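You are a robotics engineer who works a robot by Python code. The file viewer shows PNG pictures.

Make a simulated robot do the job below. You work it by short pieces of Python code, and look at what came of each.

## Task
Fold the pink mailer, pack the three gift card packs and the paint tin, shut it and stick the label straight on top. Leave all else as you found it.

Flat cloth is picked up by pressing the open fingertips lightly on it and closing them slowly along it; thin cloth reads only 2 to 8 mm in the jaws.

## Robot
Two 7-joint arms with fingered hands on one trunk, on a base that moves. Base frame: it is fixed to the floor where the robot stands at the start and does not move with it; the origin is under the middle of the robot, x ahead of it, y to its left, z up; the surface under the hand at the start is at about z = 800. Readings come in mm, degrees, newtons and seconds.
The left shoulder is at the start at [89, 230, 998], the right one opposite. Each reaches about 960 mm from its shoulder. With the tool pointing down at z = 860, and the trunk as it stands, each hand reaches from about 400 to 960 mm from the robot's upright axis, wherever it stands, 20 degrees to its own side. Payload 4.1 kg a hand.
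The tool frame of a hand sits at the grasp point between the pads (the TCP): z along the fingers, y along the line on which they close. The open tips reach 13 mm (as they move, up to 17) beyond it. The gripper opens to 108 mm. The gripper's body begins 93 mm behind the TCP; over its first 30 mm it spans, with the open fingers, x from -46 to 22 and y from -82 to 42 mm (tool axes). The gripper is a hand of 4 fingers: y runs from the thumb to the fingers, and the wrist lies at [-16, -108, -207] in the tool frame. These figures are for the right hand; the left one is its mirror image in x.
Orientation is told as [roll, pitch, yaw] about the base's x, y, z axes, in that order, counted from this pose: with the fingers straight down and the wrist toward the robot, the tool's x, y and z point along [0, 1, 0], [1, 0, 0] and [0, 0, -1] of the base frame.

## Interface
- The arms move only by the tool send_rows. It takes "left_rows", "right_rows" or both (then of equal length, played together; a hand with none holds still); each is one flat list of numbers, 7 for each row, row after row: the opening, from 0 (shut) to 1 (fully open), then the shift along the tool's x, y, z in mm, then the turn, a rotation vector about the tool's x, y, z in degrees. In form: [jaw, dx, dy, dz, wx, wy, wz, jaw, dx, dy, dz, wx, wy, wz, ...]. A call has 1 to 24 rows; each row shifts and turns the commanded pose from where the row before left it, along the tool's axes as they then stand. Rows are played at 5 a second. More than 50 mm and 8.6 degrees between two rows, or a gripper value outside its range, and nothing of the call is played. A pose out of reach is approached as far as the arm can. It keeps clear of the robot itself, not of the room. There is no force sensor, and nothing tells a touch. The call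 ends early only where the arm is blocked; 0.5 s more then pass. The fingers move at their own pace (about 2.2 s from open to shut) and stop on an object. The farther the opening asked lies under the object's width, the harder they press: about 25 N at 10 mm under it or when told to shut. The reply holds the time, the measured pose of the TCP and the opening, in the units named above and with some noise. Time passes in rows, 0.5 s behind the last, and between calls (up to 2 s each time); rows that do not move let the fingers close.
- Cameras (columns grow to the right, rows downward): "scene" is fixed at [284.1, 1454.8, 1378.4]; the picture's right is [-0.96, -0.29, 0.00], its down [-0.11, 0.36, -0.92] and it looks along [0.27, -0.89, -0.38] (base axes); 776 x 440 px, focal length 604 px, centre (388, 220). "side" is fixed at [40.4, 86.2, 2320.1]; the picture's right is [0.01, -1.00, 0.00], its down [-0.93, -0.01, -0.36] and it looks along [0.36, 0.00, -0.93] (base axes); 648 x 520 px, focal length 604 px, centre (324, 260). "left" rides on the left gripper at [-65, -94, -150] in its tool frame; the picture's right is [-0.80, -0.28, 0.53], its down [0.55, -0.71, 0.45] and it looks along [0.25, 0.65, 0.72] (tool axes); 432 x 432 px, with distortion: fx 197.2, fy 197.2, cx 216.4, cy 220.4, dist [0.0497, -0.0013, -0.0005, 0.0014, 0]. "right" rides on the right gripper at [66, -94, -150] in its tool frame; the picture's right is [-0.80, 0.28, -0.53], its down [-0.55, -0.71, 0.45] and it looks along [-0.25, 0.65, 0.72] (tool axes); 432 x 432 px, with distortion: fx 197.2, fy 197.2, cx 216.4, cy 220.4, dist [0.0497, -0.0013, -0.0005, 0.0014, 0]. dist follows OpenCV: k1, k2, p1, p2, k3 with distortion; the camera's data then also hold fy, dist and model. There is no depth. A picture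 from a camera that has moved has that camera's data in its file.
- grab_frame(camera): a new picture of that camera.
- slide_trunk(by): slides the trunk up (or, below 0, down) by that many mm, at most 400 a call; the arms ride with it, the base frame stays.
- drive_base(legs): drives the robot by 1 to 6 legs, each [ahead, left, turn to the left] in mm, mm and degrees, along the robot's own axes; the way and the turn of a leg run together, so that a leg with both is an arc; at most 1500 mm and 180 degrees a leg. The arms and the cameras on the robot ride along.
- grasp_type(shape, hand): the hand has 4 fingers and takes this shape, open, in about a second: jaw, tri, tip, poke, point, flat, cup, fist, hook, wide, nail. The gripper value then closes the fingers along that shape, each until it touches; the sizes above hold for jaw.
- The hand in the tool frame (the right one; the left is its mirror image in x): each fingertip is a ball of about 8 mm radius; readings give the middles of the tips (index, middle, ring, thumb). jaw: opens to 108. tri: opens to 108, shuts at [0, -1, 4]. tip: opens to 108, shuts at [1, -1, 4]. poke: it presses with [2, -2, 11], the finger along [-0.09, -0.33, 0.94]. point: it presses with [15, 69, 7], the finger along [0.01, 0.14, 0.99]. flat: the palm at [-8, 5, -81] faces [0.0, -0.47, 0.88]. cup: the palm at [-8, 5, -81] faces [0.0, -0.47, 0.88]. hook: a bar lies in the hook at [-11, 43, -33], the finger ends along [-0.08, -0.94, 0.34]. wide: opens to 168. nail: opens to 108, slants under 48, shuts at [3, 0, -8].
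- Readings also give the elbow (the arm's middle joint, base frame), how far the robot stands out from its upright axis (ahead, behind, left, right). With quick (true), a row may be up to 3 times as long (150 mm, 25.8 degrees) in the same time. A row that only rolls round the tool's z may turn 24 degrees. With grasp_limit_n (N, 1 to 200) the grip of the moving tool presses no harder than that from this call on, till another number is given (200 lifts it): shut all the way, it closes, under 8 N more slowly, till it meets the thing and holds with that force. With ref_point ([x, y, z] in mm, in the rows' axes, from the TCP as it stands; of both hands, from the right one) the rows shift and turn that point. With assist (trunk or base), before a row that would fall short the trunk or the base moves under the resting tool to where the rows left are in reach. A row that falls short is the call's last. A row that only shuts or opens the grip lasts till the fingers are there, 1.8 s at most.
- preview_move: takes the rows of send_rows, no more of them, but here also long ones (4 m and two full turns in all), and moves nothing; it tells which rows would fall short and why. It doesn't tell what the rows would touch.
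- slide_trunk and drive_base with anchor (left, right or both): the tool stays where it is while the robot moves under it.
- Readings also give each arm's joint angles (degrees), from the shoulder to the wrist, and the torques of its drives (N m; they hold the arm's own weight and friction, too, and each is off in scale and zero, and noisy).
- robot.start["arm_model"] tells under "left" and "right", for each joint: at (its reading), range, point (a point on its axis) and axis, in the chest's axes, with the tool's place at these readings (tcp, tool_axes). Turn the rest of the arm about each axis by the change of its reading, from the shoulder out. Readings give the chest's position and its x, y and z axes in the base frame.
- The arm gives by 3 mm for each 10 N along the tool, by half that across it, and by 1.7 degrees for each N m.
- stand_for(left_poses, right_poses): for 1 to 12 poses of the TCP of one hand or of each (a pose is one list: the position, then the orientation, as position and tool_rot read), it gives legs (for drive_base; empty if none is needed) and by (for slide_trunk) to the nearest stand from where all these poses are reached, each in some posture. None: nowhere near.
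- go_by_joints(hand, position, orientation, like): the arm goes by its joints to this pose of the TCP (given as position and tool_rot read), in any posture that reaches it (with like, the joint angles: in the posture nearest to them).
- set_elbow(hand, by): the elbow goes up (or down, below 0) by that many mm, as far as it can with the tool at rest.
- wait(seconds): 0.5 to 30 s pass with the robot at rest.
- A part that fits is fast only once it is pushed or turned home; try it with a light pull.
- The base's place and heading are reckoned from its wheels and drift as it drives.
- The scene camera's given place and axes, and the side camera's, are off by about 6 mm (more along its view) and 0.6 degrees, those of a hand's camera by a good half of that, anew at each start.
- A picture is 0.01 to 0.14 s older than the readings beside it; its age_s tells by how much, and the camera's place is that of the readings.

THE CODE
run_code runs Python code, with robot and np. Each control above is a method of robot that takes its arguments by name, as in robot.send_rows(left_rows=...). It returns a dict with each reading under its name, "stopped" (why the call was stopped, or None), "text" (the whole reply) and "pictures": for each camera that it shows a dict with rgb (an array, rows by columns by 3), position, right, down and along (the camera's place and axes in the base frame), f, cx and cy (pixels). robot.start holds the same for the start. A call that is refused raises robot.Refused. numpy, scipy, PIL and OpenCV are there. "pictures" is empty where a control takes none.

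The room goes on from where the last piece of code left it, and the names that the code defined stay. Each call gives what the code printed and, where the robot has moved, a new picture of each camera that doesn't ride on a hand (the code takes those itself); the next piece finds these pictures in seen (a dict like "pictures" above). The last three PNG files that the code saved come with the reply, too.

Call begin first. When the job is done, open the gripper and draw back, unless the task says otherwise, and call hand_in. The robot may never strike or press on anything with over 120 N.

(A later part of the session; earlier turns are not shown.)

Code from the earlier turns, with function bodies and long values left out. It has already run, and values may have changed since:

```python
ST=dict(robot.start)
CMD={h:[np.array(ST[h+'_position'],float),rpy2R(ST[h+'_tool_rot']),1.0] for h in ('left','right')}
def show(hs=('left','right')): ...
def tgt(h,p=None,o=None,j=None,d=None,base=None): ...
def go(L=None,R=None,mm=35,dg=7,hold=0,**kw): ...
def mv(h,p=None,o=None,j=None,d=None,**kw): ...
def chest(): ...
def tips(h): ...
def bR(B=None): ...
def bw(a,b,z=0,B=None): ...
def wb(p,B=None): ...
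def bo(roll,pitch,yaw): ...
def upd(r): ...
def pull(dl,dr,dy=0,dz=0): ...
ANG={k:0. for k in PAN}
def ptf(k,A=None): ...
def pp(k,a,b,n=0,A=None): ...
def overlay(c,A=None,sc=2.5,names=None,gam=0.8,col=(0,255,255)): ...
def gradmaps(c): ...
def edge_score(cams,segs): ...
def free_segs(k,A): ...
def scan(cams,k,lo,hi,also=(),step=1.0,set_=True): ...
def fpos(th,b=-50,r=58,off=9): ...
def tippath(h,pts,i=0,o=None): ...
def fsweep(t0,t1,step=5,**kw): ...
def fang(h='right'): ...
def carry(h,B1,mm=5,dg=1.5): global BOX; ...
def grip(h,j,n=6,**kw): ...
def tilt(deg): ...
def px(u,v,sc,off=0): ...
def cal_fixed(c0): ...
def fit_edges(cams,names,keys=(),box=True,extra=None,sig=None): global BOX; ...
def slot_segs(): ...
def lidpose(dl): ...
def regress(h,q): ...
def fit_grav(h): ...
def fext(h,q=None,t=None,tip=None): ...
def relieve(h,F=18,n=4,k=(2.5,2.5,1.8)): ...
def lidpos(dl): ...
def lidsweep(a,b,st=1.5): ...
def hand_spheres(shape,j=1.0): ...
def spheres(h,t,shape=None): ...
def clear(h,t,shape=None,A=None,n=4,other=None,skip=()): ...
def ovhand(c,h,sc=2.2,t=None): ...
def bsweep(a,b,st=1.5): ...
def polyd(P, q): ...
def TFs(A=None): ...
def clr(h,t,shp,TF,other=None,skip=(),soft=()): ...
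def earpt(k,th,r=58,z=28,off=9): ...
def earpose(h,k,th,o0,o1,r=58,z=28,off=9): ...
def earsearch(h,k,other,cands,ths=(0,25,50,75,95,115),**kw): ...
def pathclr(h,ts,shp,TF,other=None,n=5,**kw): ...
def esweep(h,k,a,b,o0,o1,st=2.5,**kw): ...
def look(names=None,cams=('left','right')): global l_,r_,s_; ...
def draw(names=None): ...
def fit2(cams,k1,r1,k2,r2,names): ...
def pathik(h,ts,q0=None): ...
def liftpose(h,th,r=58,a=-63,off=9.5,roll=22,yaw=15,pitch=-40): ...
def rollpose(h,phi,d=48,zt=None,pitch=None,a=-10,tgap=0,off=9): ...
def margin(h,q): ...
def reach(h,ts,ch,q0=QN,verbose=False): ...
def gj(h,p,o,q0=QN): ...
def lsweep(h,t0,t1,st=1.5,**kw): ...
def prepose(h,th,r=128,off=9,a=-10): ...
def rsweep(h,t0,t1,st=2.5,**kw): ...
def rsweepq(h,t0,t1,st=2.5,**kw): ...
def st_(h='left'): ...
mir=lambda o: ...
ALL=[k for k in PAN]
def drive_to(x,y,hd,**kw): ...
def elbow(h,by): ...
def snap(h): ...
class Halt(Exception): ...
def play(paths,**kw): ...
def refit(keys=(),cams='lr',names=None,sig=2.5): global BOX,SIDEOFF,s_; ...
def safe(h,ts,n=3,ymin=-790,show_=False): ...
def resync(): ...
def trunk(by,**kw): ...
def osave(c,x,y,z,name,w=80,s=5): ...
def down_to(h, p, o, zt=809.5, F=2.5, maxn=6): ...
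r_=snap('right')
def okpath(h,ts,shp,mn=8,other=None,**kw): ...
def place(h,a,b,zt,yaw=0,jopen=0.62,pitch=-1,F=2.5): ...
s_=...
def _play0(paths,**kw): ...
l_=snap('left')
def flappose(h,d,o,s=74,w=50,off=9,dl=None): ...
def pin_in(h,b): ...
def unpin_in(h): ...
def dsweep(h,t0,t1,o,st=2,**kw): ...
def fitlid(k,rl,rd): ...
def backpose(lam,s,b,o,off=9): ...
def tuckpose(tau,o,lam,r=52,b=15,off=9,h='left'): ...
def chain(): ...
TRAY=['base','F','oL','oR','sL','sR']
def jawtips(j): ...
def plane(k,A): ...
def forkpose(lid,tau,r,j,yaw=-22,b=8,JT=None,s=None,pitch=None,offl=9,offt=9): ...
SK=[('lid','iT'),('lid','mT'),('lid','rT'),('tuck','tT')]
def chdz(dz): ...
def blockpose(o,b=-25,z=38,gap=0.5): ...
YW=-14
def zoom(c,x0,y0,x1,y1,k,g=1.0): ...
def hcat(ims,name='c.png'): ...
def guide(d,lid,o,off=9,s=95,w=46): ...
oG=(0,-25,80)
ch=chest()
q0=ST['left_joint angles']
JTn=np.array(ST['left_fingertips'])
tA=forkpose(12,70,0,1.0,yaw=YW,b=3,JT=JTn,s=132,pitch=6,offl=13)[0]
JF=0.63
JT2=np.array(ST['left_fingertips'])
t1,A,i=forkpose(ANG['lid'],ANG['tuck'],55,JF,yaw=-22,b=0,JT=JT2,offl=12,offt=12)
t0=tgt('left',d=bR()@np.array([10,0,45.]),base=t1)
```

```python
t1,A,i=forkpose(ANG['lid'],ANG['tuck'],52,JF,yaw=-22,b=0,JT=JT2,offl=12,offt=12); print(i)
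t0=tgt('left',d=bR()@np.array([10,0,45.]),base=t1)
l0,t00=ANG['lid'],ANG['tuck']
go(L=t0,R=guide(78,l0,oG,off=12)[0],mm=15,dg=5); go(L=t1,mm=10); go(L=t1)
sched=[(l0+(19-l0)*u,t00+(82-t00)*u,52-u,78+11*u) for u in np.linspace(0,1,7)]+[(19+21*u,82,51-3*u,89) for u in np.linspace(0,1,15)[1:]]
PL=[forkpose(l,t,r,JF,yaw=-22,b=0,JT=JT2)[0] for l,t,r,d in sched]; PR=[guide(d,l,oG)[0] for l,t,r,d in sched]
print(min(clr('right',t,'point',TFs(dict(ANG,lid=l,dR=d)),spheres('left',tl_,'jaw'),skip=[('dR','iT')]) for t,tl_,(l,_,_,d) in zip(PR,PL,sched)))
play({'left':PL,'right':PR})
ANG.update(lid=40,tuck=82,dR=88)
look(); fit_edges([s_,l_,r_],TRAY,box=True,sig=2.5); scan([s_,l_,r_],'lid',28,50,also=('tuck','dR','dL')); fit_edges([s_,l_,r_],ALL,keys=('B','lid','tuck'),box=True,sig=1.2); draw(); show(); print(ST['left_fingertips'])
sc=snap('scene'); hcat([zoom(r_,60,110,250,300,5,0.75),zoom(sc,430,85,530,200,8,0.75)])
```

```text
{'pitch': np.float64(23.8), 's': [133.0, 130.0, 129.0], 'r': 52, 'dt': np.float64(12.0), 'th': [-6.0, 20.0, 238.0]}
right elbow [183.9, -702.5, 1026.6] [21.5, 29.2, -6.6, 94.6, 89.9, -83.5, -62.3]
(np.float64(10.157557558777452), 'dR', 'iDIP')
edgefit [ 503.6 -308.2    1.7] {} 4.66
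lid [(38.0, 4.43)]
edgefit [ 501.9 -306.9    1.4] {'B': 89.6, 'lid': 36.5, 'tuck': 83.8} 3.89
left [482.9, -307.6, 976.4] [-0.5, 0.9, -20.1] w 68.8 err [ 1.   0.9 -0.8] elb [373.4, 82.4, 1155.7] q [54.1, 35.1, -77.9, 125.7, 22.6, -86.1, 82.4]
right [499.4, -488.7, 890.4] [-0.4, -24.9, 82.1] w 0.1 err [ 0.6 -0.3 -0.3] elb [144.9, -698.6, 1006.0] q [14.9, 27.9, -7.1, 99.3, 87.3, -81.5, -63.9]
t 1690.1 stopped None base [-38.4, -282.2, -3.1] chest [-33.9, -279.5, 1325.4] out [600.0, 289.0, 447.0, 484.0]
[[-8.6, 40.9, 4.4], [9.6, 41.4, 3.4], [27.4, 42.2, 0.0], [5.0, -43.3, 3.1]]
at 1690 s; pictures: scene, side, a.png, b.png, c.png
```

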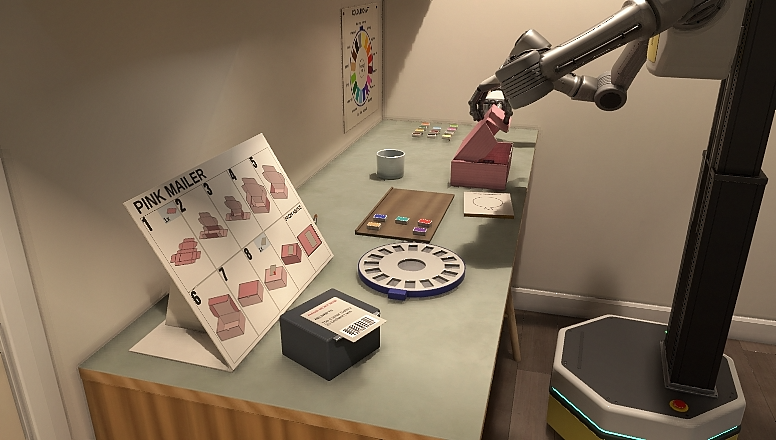

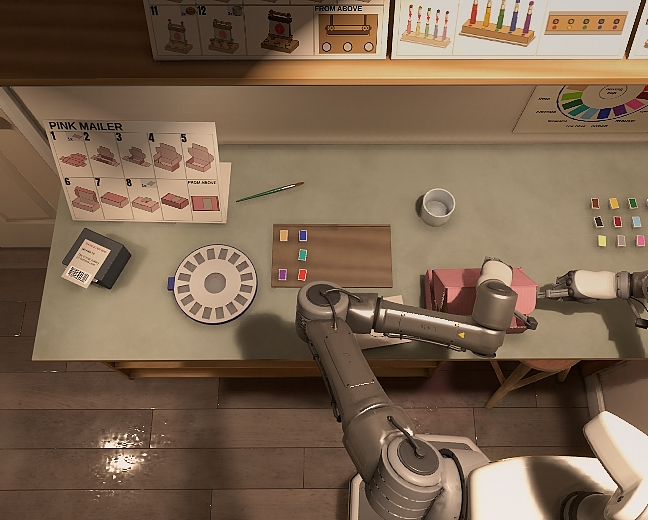

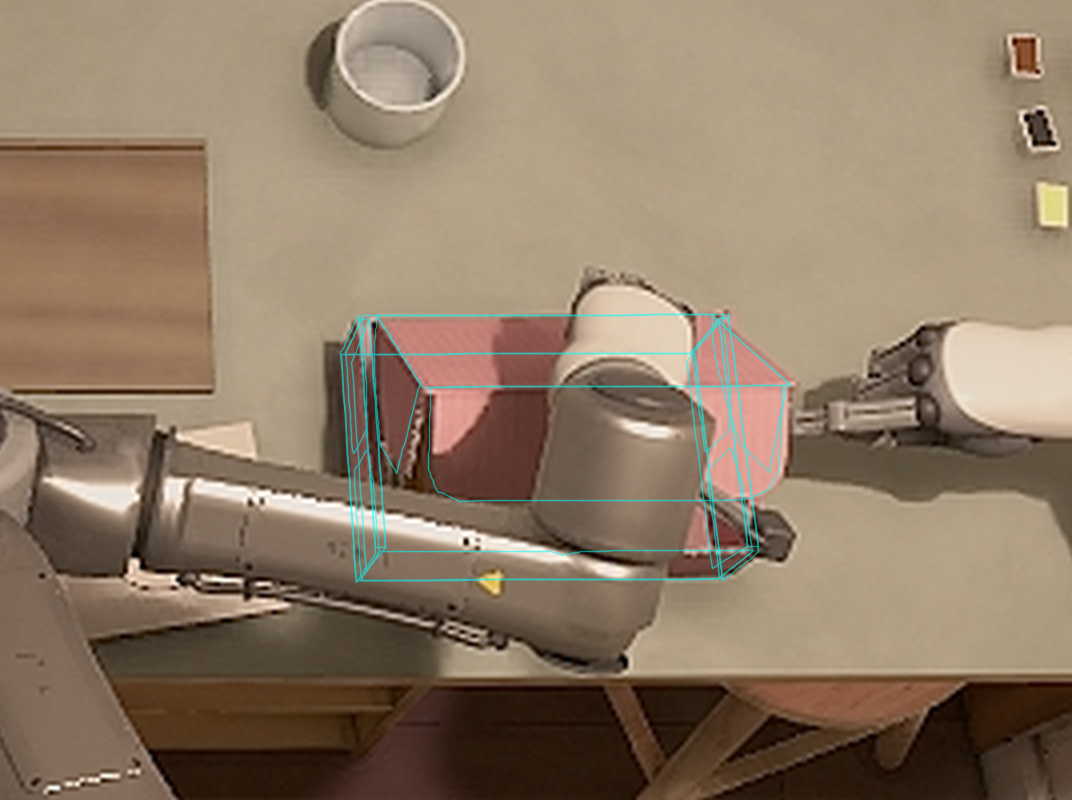

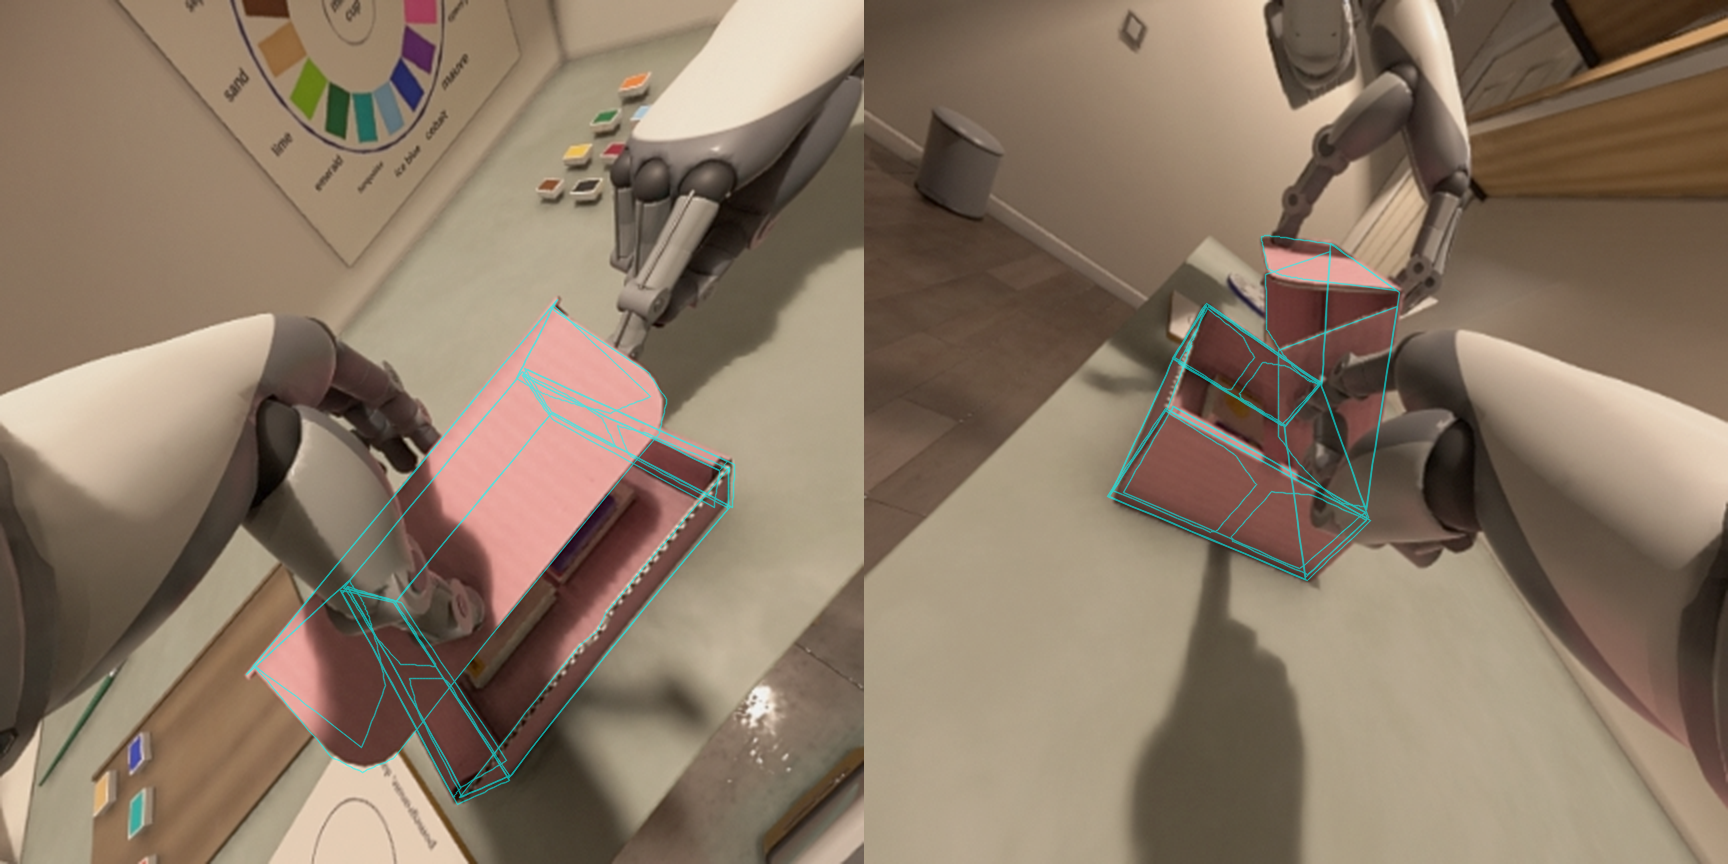

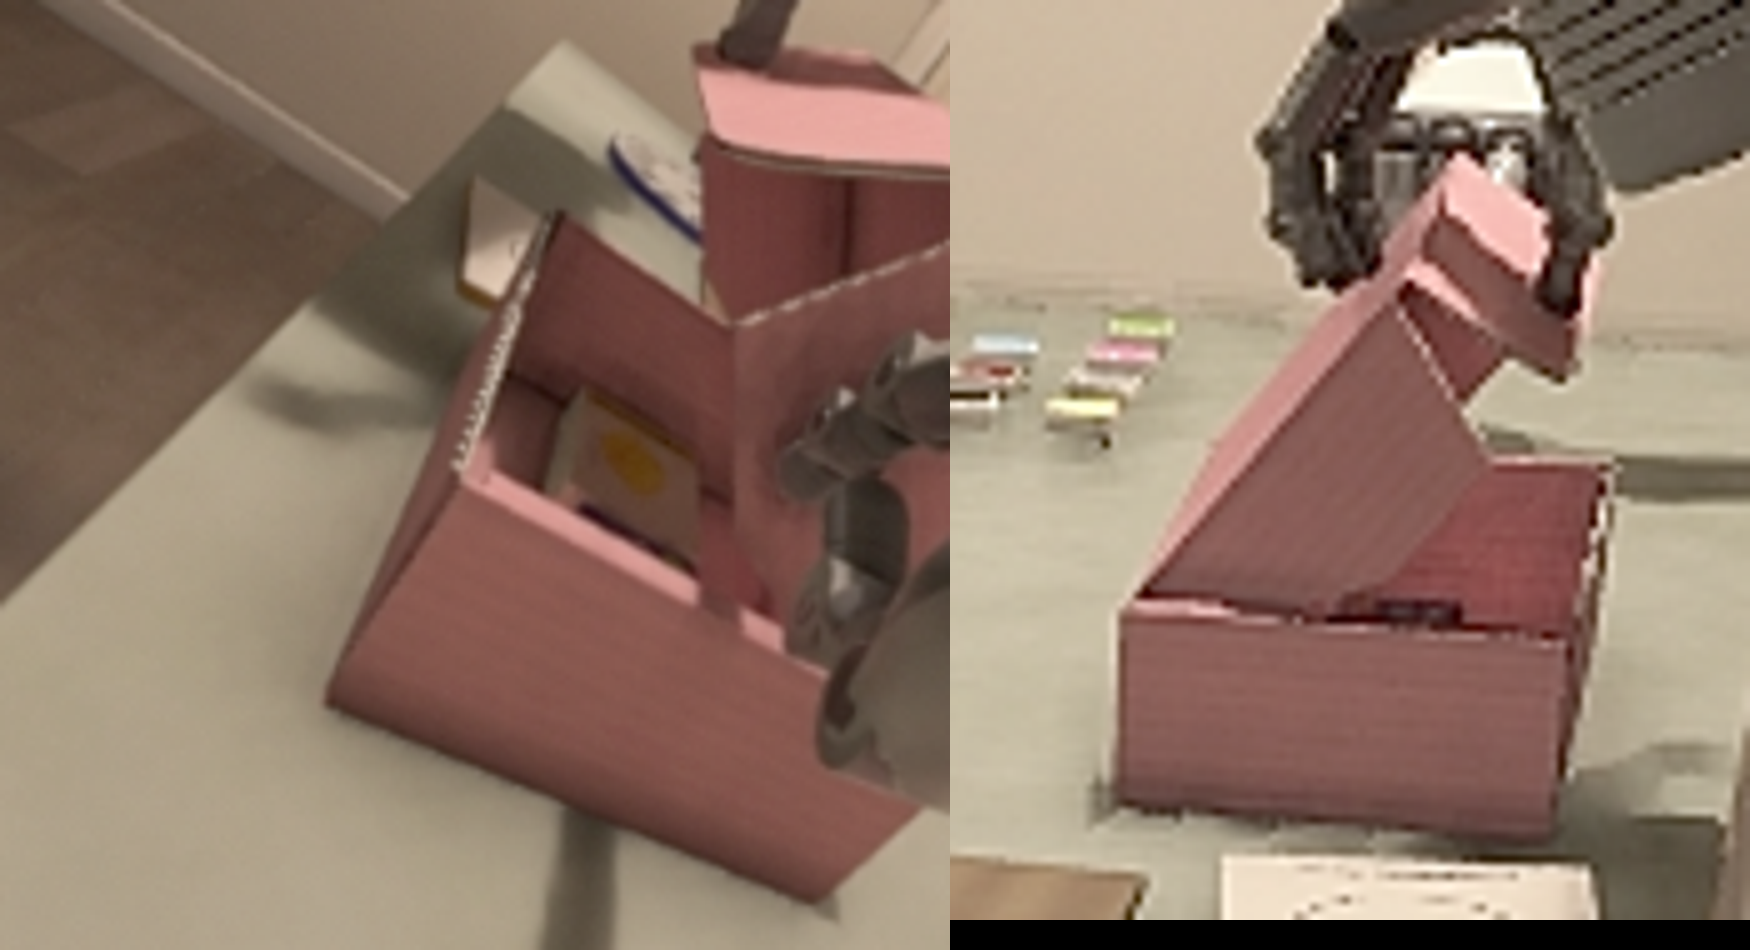

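```python
BOX=[502.8,-307.5,1.6]; ANG['B']=89.3
sched=[(38+14*u,83,48-u,89) for u in np.linspace(0,1,11)[1:]]
PL=[forkpose(l,t,r,JF,yaw=-22,b=0,JT=JT2)[0] for l,t,r,d in sched]; PR=[guide(d,l,oG,s=95+5*(l-38)/14,w=46-6*(l-38)/14)[0] for l,t,r,d in sched]
print(min(clr('right',t,'point',TFs(dict(ANG,lid=l,dR=d)),spheres('left',tl_,'jaw'),skip=[('dR','iT')]) for t,tl_,(l,_,_,d) in zip(PR,PL,sched)))
play({'left':PL,'right':PR})
go(R=tgt('right',d=bR()@np.array([10,-25,10.])),mm=10)
ANG.update(lid=52,tuck=83,dR=87)
look(); fit_edges([s_,l_,r_],TRAY,box=True,sig=2.5); scan([s_,l_,r_],'lid',42,60,also=('tuck','dR','dL')); fit_edges([s_,l_,r_],ALL,keys=('B','lid','tuck'),box=True,sig=1.2); draw(); show(); print(ST['left_fingertips'])
sc=snap('scene'); hcat([zoom(r_,80,110,270,300,5,0.75),zoom(sc,430,85,530,200,8,0.75)])
```

```text
(np.float64(10.257431785101105), 'dR', 'iDIP')
edgefit [ 503.9 -307.     1.8] {} 4.6
lid [(51.0, 3.71)]
edgefit [ 503.2 -306.6    2. ] {'B': 91.4, 'lid': 47.4, 'tuck': 83.3} 3.92
left [459.8, -310.1, 953.0] [4.3, -10.2, -20.9] w 67.9 err [-0.6 -1.4  1. ] elb [358.2, 77.9, 1123.8] q [49.7, 32.7, -87.4, 126.2, 0.9, -89.6, 86.2]
right [498.7, -514.0, 886.0] [0.4, -25.2, 81.3] w 103.7 err [ 0.8 -1.  -0.8] elb [143.2, -705.7, 1011.5] q [14.8, 29.6, -5.4, 96.5, 90.0, -82.6, -66.2]
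t 1693.8 stopped None base [-38.4, -282.2, -3.1] chest [-33.9, -279.7, 1325.5] out [599.0, 289.0, 445.0, 495.0]
[[-8.1, 43.0, 4.5], [10.1, 39.5, 4.6], [27.4, 36.6, 0.3], [2.9, -42.1, 3.1]]
at 1694 s; pictures: scene, side, a.png, b.png, c.png
```

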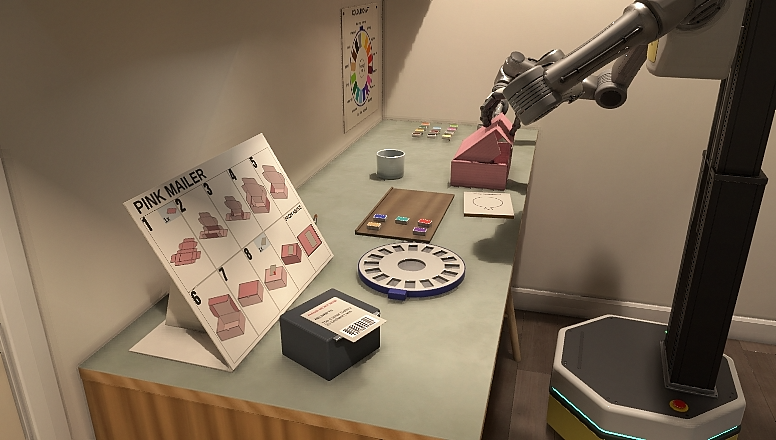

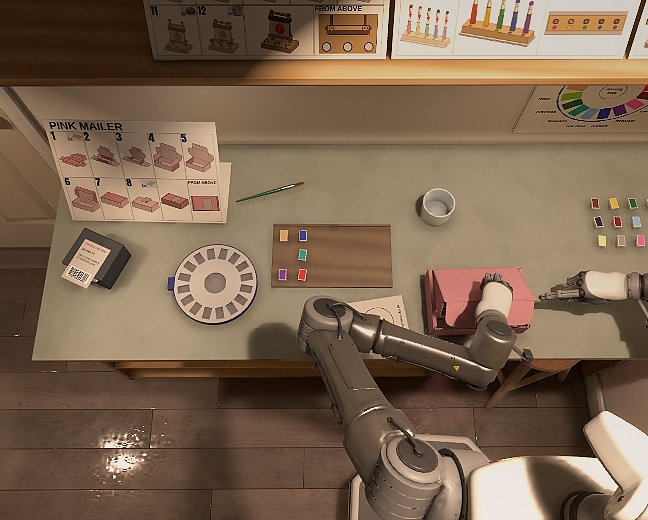

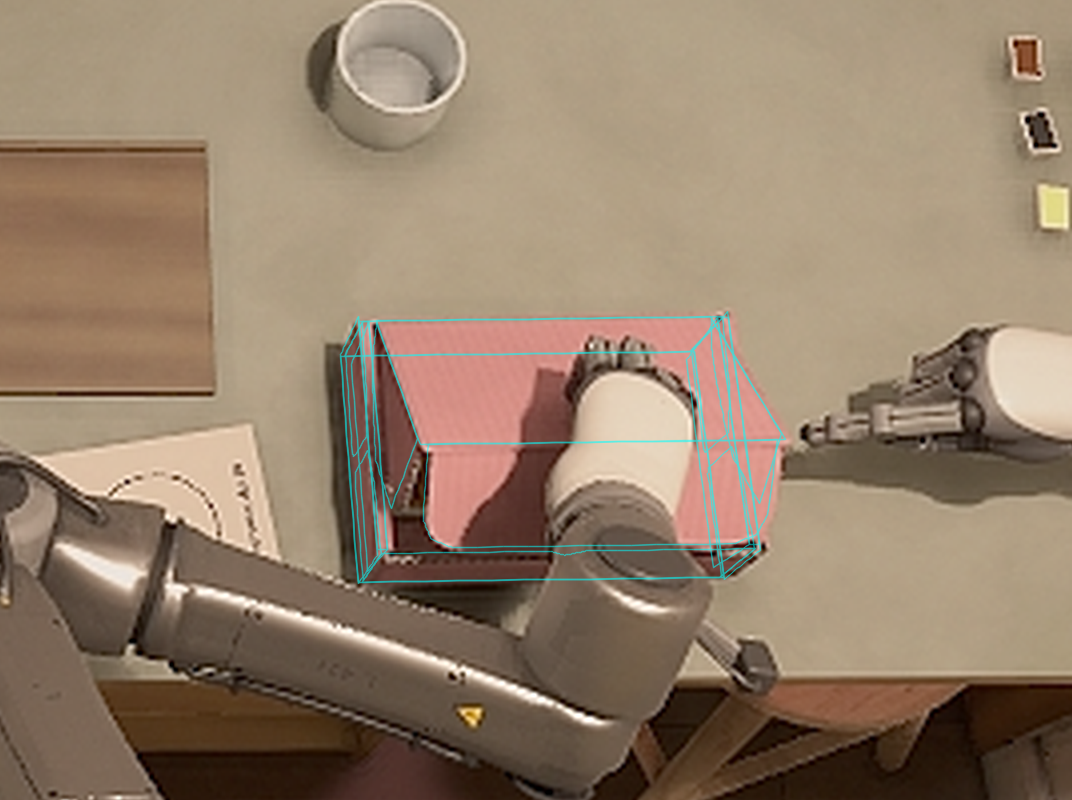

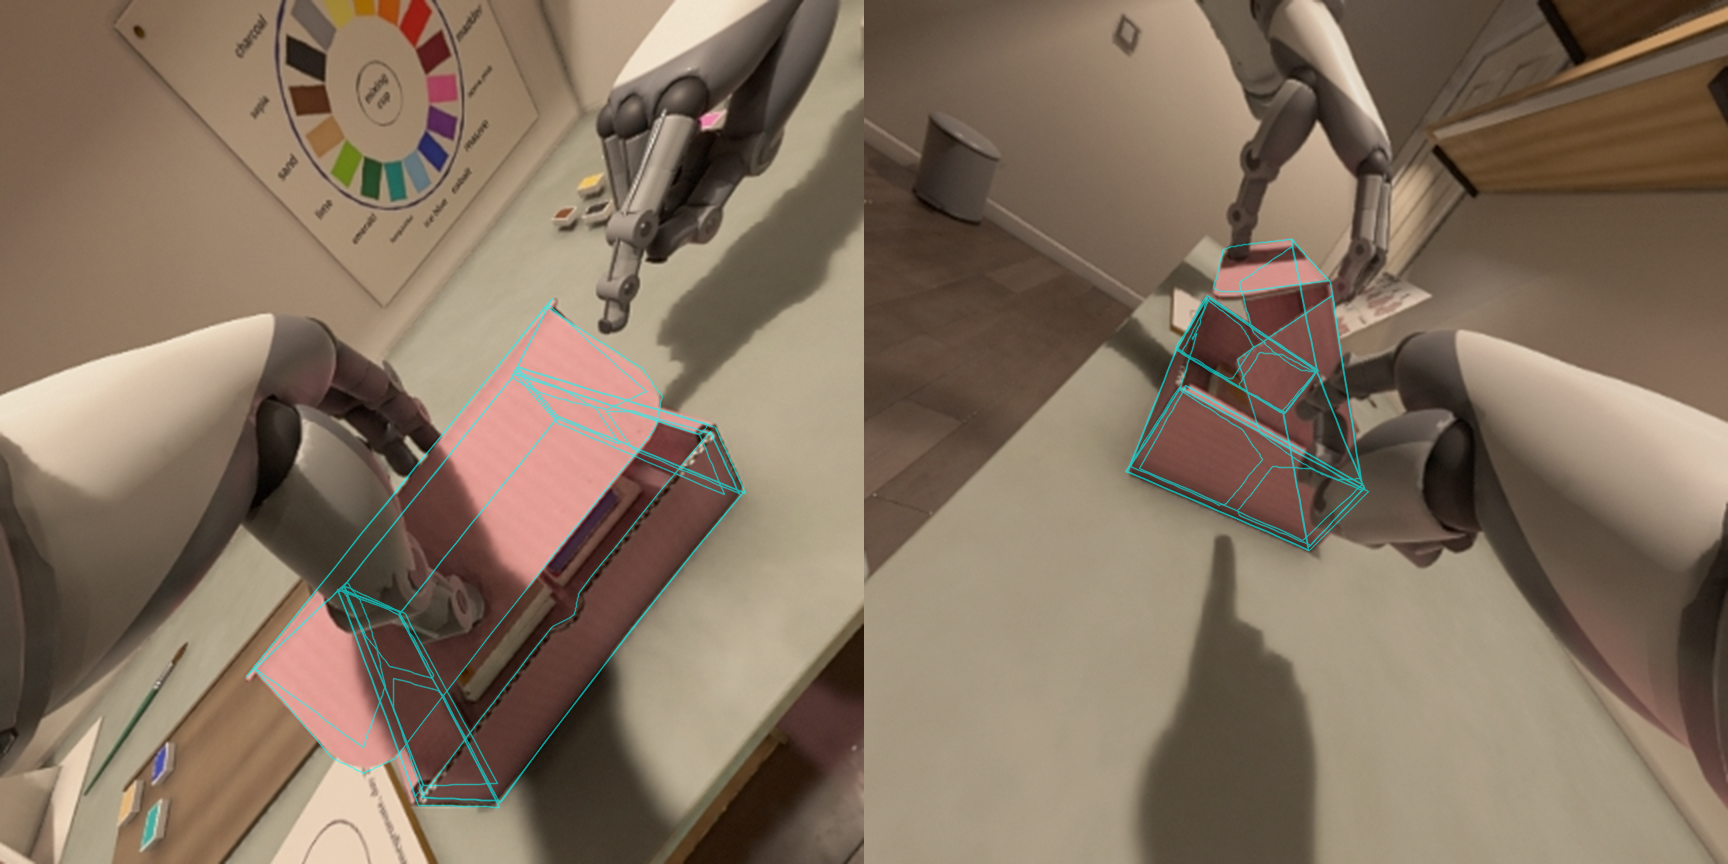

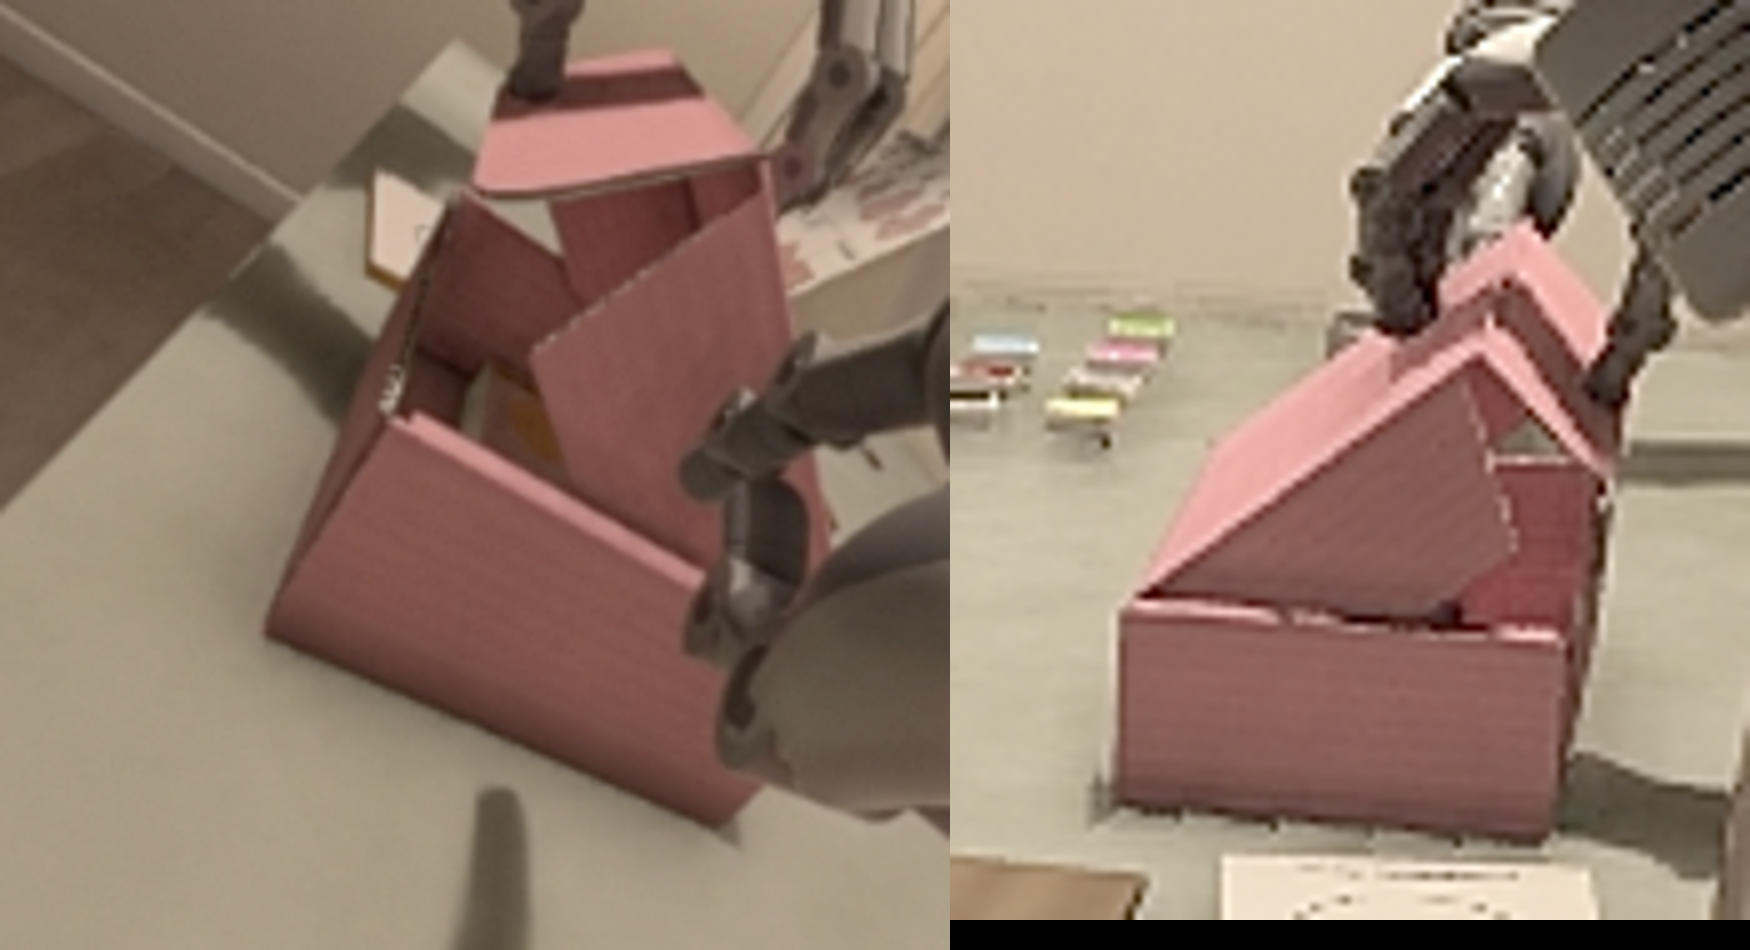

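```python
BOX=[503.5,-307.0,1.8]; ANG.update(B=90,lid=49.3,tuck=83.5,dR=87,dL=87)
oK=(7,-5,88)
tk=blockpose(oK,b=5,z=42,gap=2.5)
w1=tgt('right',bw(125,-215,105),bo(3,-12,85)); w2=tgt('right',d=bR()@np.array([28,0,20.]),base=tk)
OLf=spheres('left',CMD['left'],'jaw')
pc=pathclr('right',[CMD['right'],w1,w2,tk],'point',TFs(),OLf,n=8,skip=[('B','iT')]); print(pc); ok=safe('right',[w1,w2,tk])
if ok and min(pc)[0]>=2:
    go(R=w1,mm=25,dg=6); go(R=w2,mm=25,dg=6); go(R=tk,mm=8); go(R=tk)
look(); fit_edges([s_,l_,r_],TRAY,box=True,sig=2.5); fit_edges([s_,l_,r_],ALL,keys=('B','lid','tuck'),box=True,sig=1.2); draw(); show(); print(ST['left_fingertips'],wb(tips('right')[0]))
```

```text
[(26, 'dR', 'iT'), (31, 'lid', 'iT'), (4, 'B', 'iDIP')]
right margin (26, [43, 27, -16, 62, 84, -89, -73]) elbow y -700 q6 [-84, -87, -88, -86, -84, -81, -81, -81, -81]
edgefit [ 504.7 -307.3    2.2] {} 3.34
edgefit [ 504.5 -306.7    2.1] {'B': 90.9, 'lid': 48.3, 'tuck': 82.7} 3.05
left [461.0, -308.9, 952.6] [4.3, -10.2, -20.9] w 68.0 err [ 0.6 -0.2  0.6] elb [358.2, 77.9, 1123.8] q [49.7, 32.7, -87.4, 126.4, 0.9, -89.8, 86.2]
right [607.6, -366.6, 834.3] [7.4, -5.1, 90.1] w 103.7 err [ 0.6  0.2 -0.9] elb [317.1, -577.1, 1074.0] q [43.7, 13.8, -27.2, 61.4, 72.7, -82.1, -64.3]
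t 1704.2 stopped None base [-38.4, -282.2, -3.1] chest [-34.0, -279.6, 1324.8] out [751.0, 289.0, 446.0, 360.0]
[[-8.5, 43.2, 4.2], [10.1, 39.5, 4.6], [27.4, 36.6, 0.3], [2.9, -42.1, 3.1]] [88.4  4.4 42.6]
at 1704 s; pictures: scene, side, a.png, b.png
```

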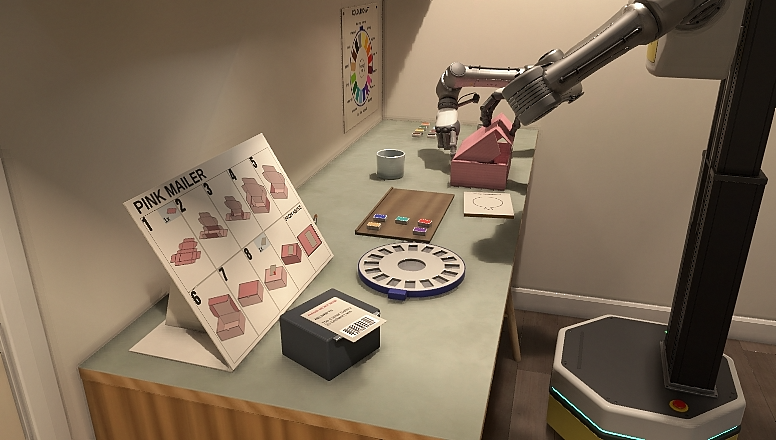

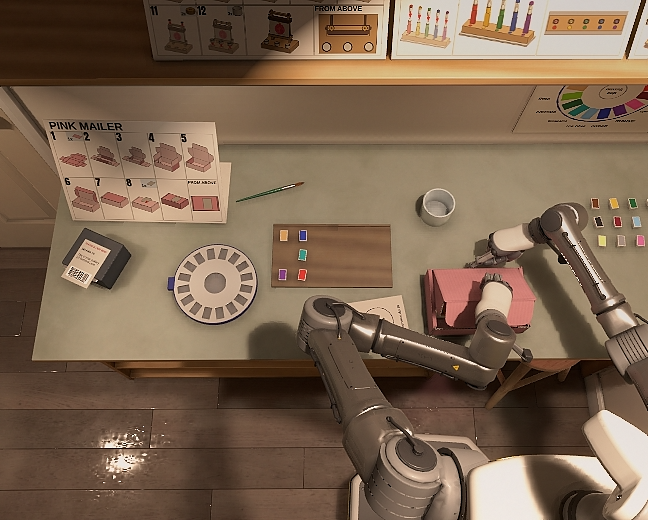

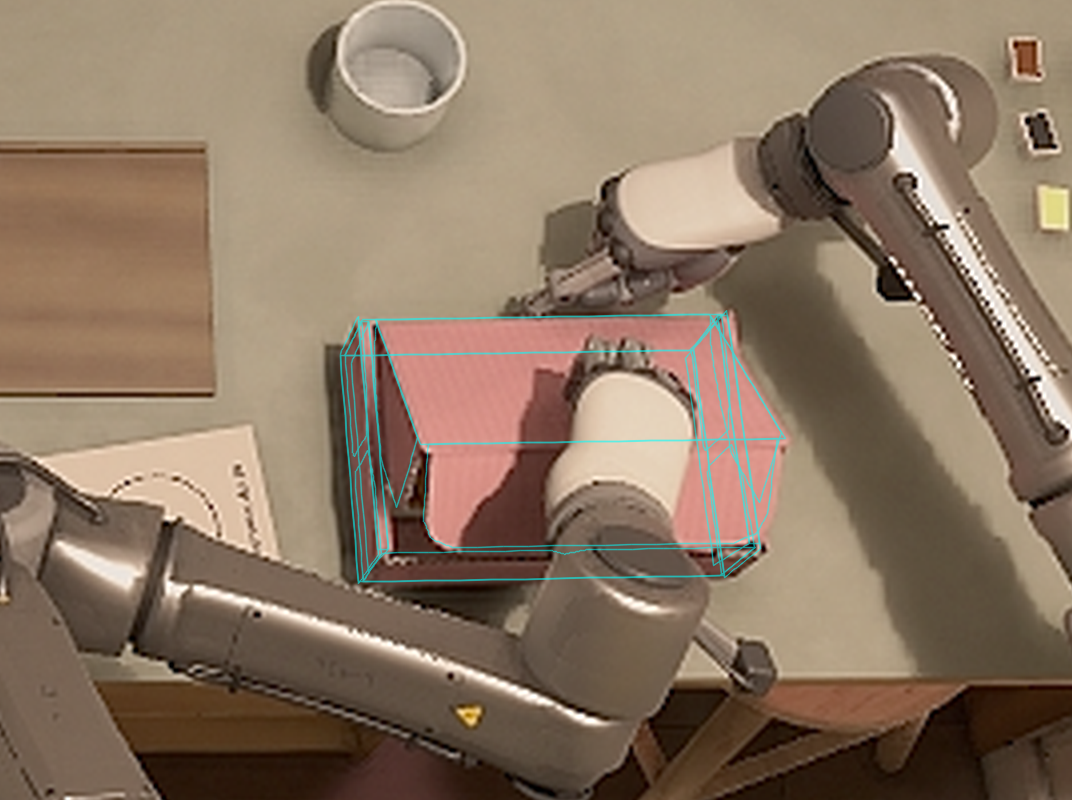

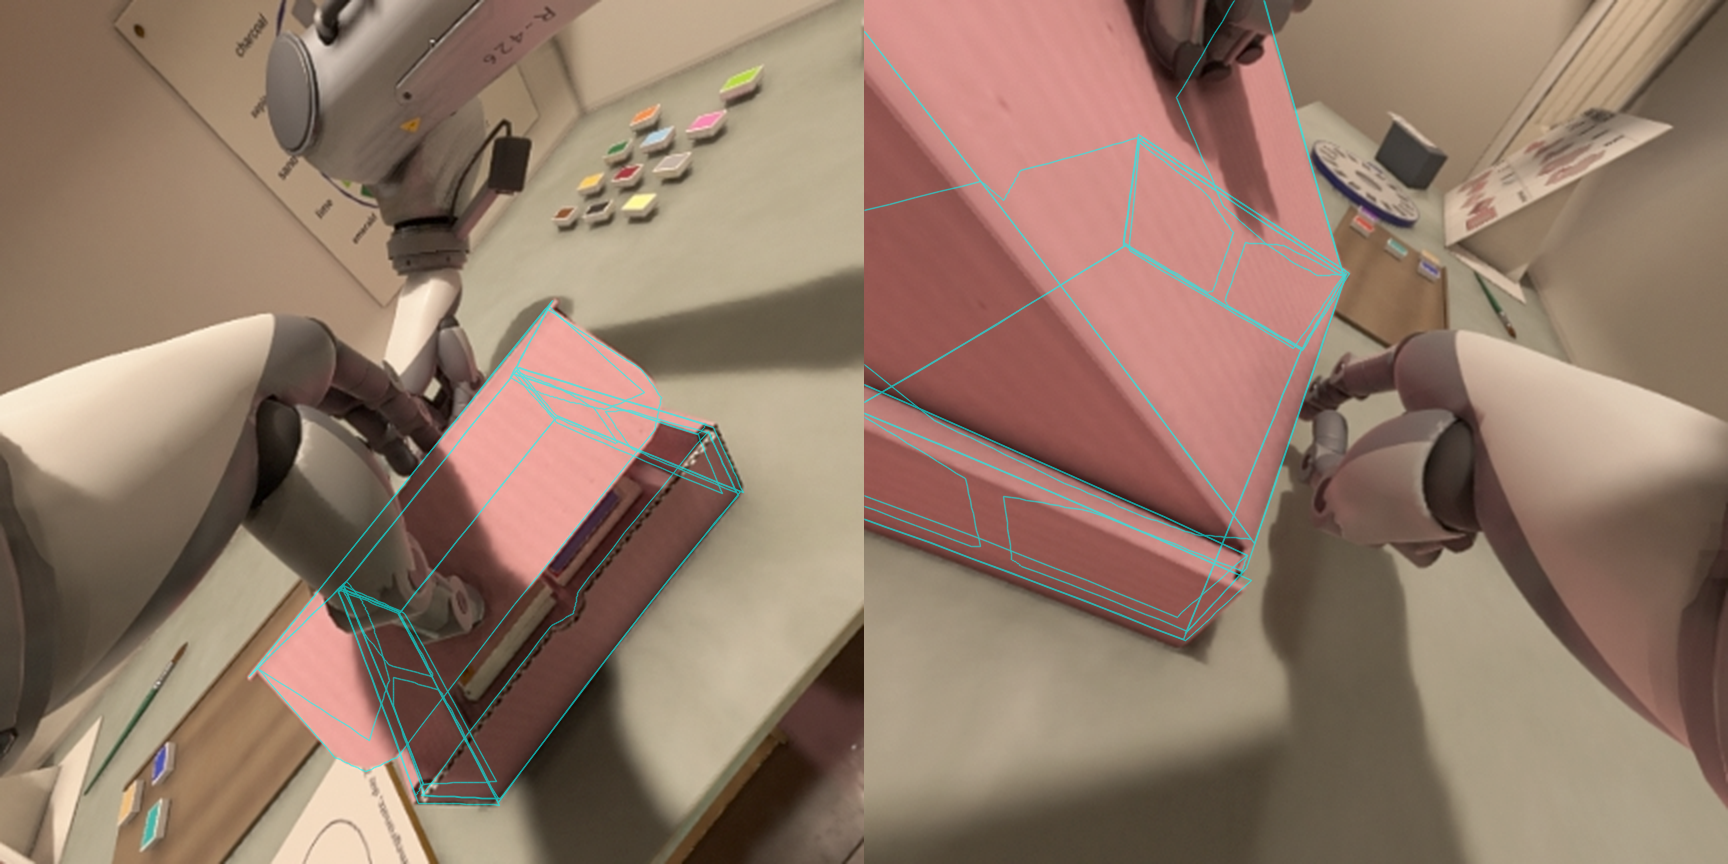

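```python
BOX=[503.8,-307.0,2.0]; ANG.update(B=90,lid=49.3,tuck=83)
JT3=np.array(ST['left_fingertips'])
sched=[(49.5+12.5*u,83.5+20.5*min(1,u*1.1),47+1*u) for u in np.linspace(0,1,15)]
R_=[forkpose(l,t,r,JF,yaw=-22,b=0,JT=JT3) for l,t,r in sched]
print(R_[0][2],np.round(R_[0][0][0]-CMD['left'][0],1)); print(R_[-1][2],wb(pp('tuck',369,0,-1.5,R_[-1][1])).round(1))
print(safe('left',[R_[0][0],R_[-1][0]]), min(clr('left',t,'jaw',TFs(A),spheres('right',CMD['right'],'point'),skip=SK) for t,A,_ in R_))
play({'left':[t for t,_,_ in R_]})
ANG.update(lid=62,tuck=104)
look(); fit_edges([s_,l_,r_],ALL,keys=('B','lid','tuck'),box=True,sig=1.2); draw(); show(); print(ST['left_fingertips'],wb(tips('left')[3]).round(1),wb(pp('tuck',369,0,-1.5,ANG)).round(1))
sc=snap('scene'); hcat([zoom(l_,110,150,400,432,4,0.7),zoom(sc,440,110,530,200,8,0.75)])
```

```text
{'pitch': np.float64(-7.3), 's': [114.0, 111.0, 112.0], 'r': 47, 'dt': np.float64(9.0), 'th': [-78.0, 18.0, 146.0]} [3.  0.3 2.2]
{'pitch': np.float64(-23.4), 's': [100.0, 98.0, 99.0], 'r': 48, 'dt': np.float64(9.0), 'th': [-76.0, 18.0, 100.0]} [-73.5  -0.   79.1]
left margin (18, [50, 33, -86, 126, 3, -89, 86]) elbow y 0 q6 [-88, -88, -88, -88, -88, -88]
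True (np.float64(14.681480599585061), 'lid', 'iDIP')
edgefit [ 509.3 -309.     1.4] {'B': 91.2, 'lid': 62.1, 'tuck': 97.5} 3.22
left [462.2, -308.3, 917.1] [9.4, -21.5, -21.7] w 68.2 err [ 0.7  0.2 -1.2] elb [332.8, 74.2, 1089.4] q [45.3, 30.2, -95.1, 118.5, -18.9, -89.3, 89.8]
right [607.8, -366.4, 834.4] [7.1, -4.9, 90.1] w 103.7 err [ 0.8  0.4 -0.8] elb [314.7, -575.1, 1073.5] q [43.7, 13.7, -27.2, 61.1, 72.7, -81.9, -64.4]
t 1707.7 stopped None base [-38.4, -282.2, -3.1] chest [-33.0, -278.8, 1326.4] out [751.0, 289.0, 441.0, 359.0]
[[-8.0, 41.8, 3.4], [10.1, 39.5, 4.6], [27.4, 36.6, 0.3], [4.8, -43.5, 3.0]] [-81.5  22.3  99.1] [-82.5  -0.   78. ]
at 1708 s; pictures: scene, side, a.png, b.png, c.png
```

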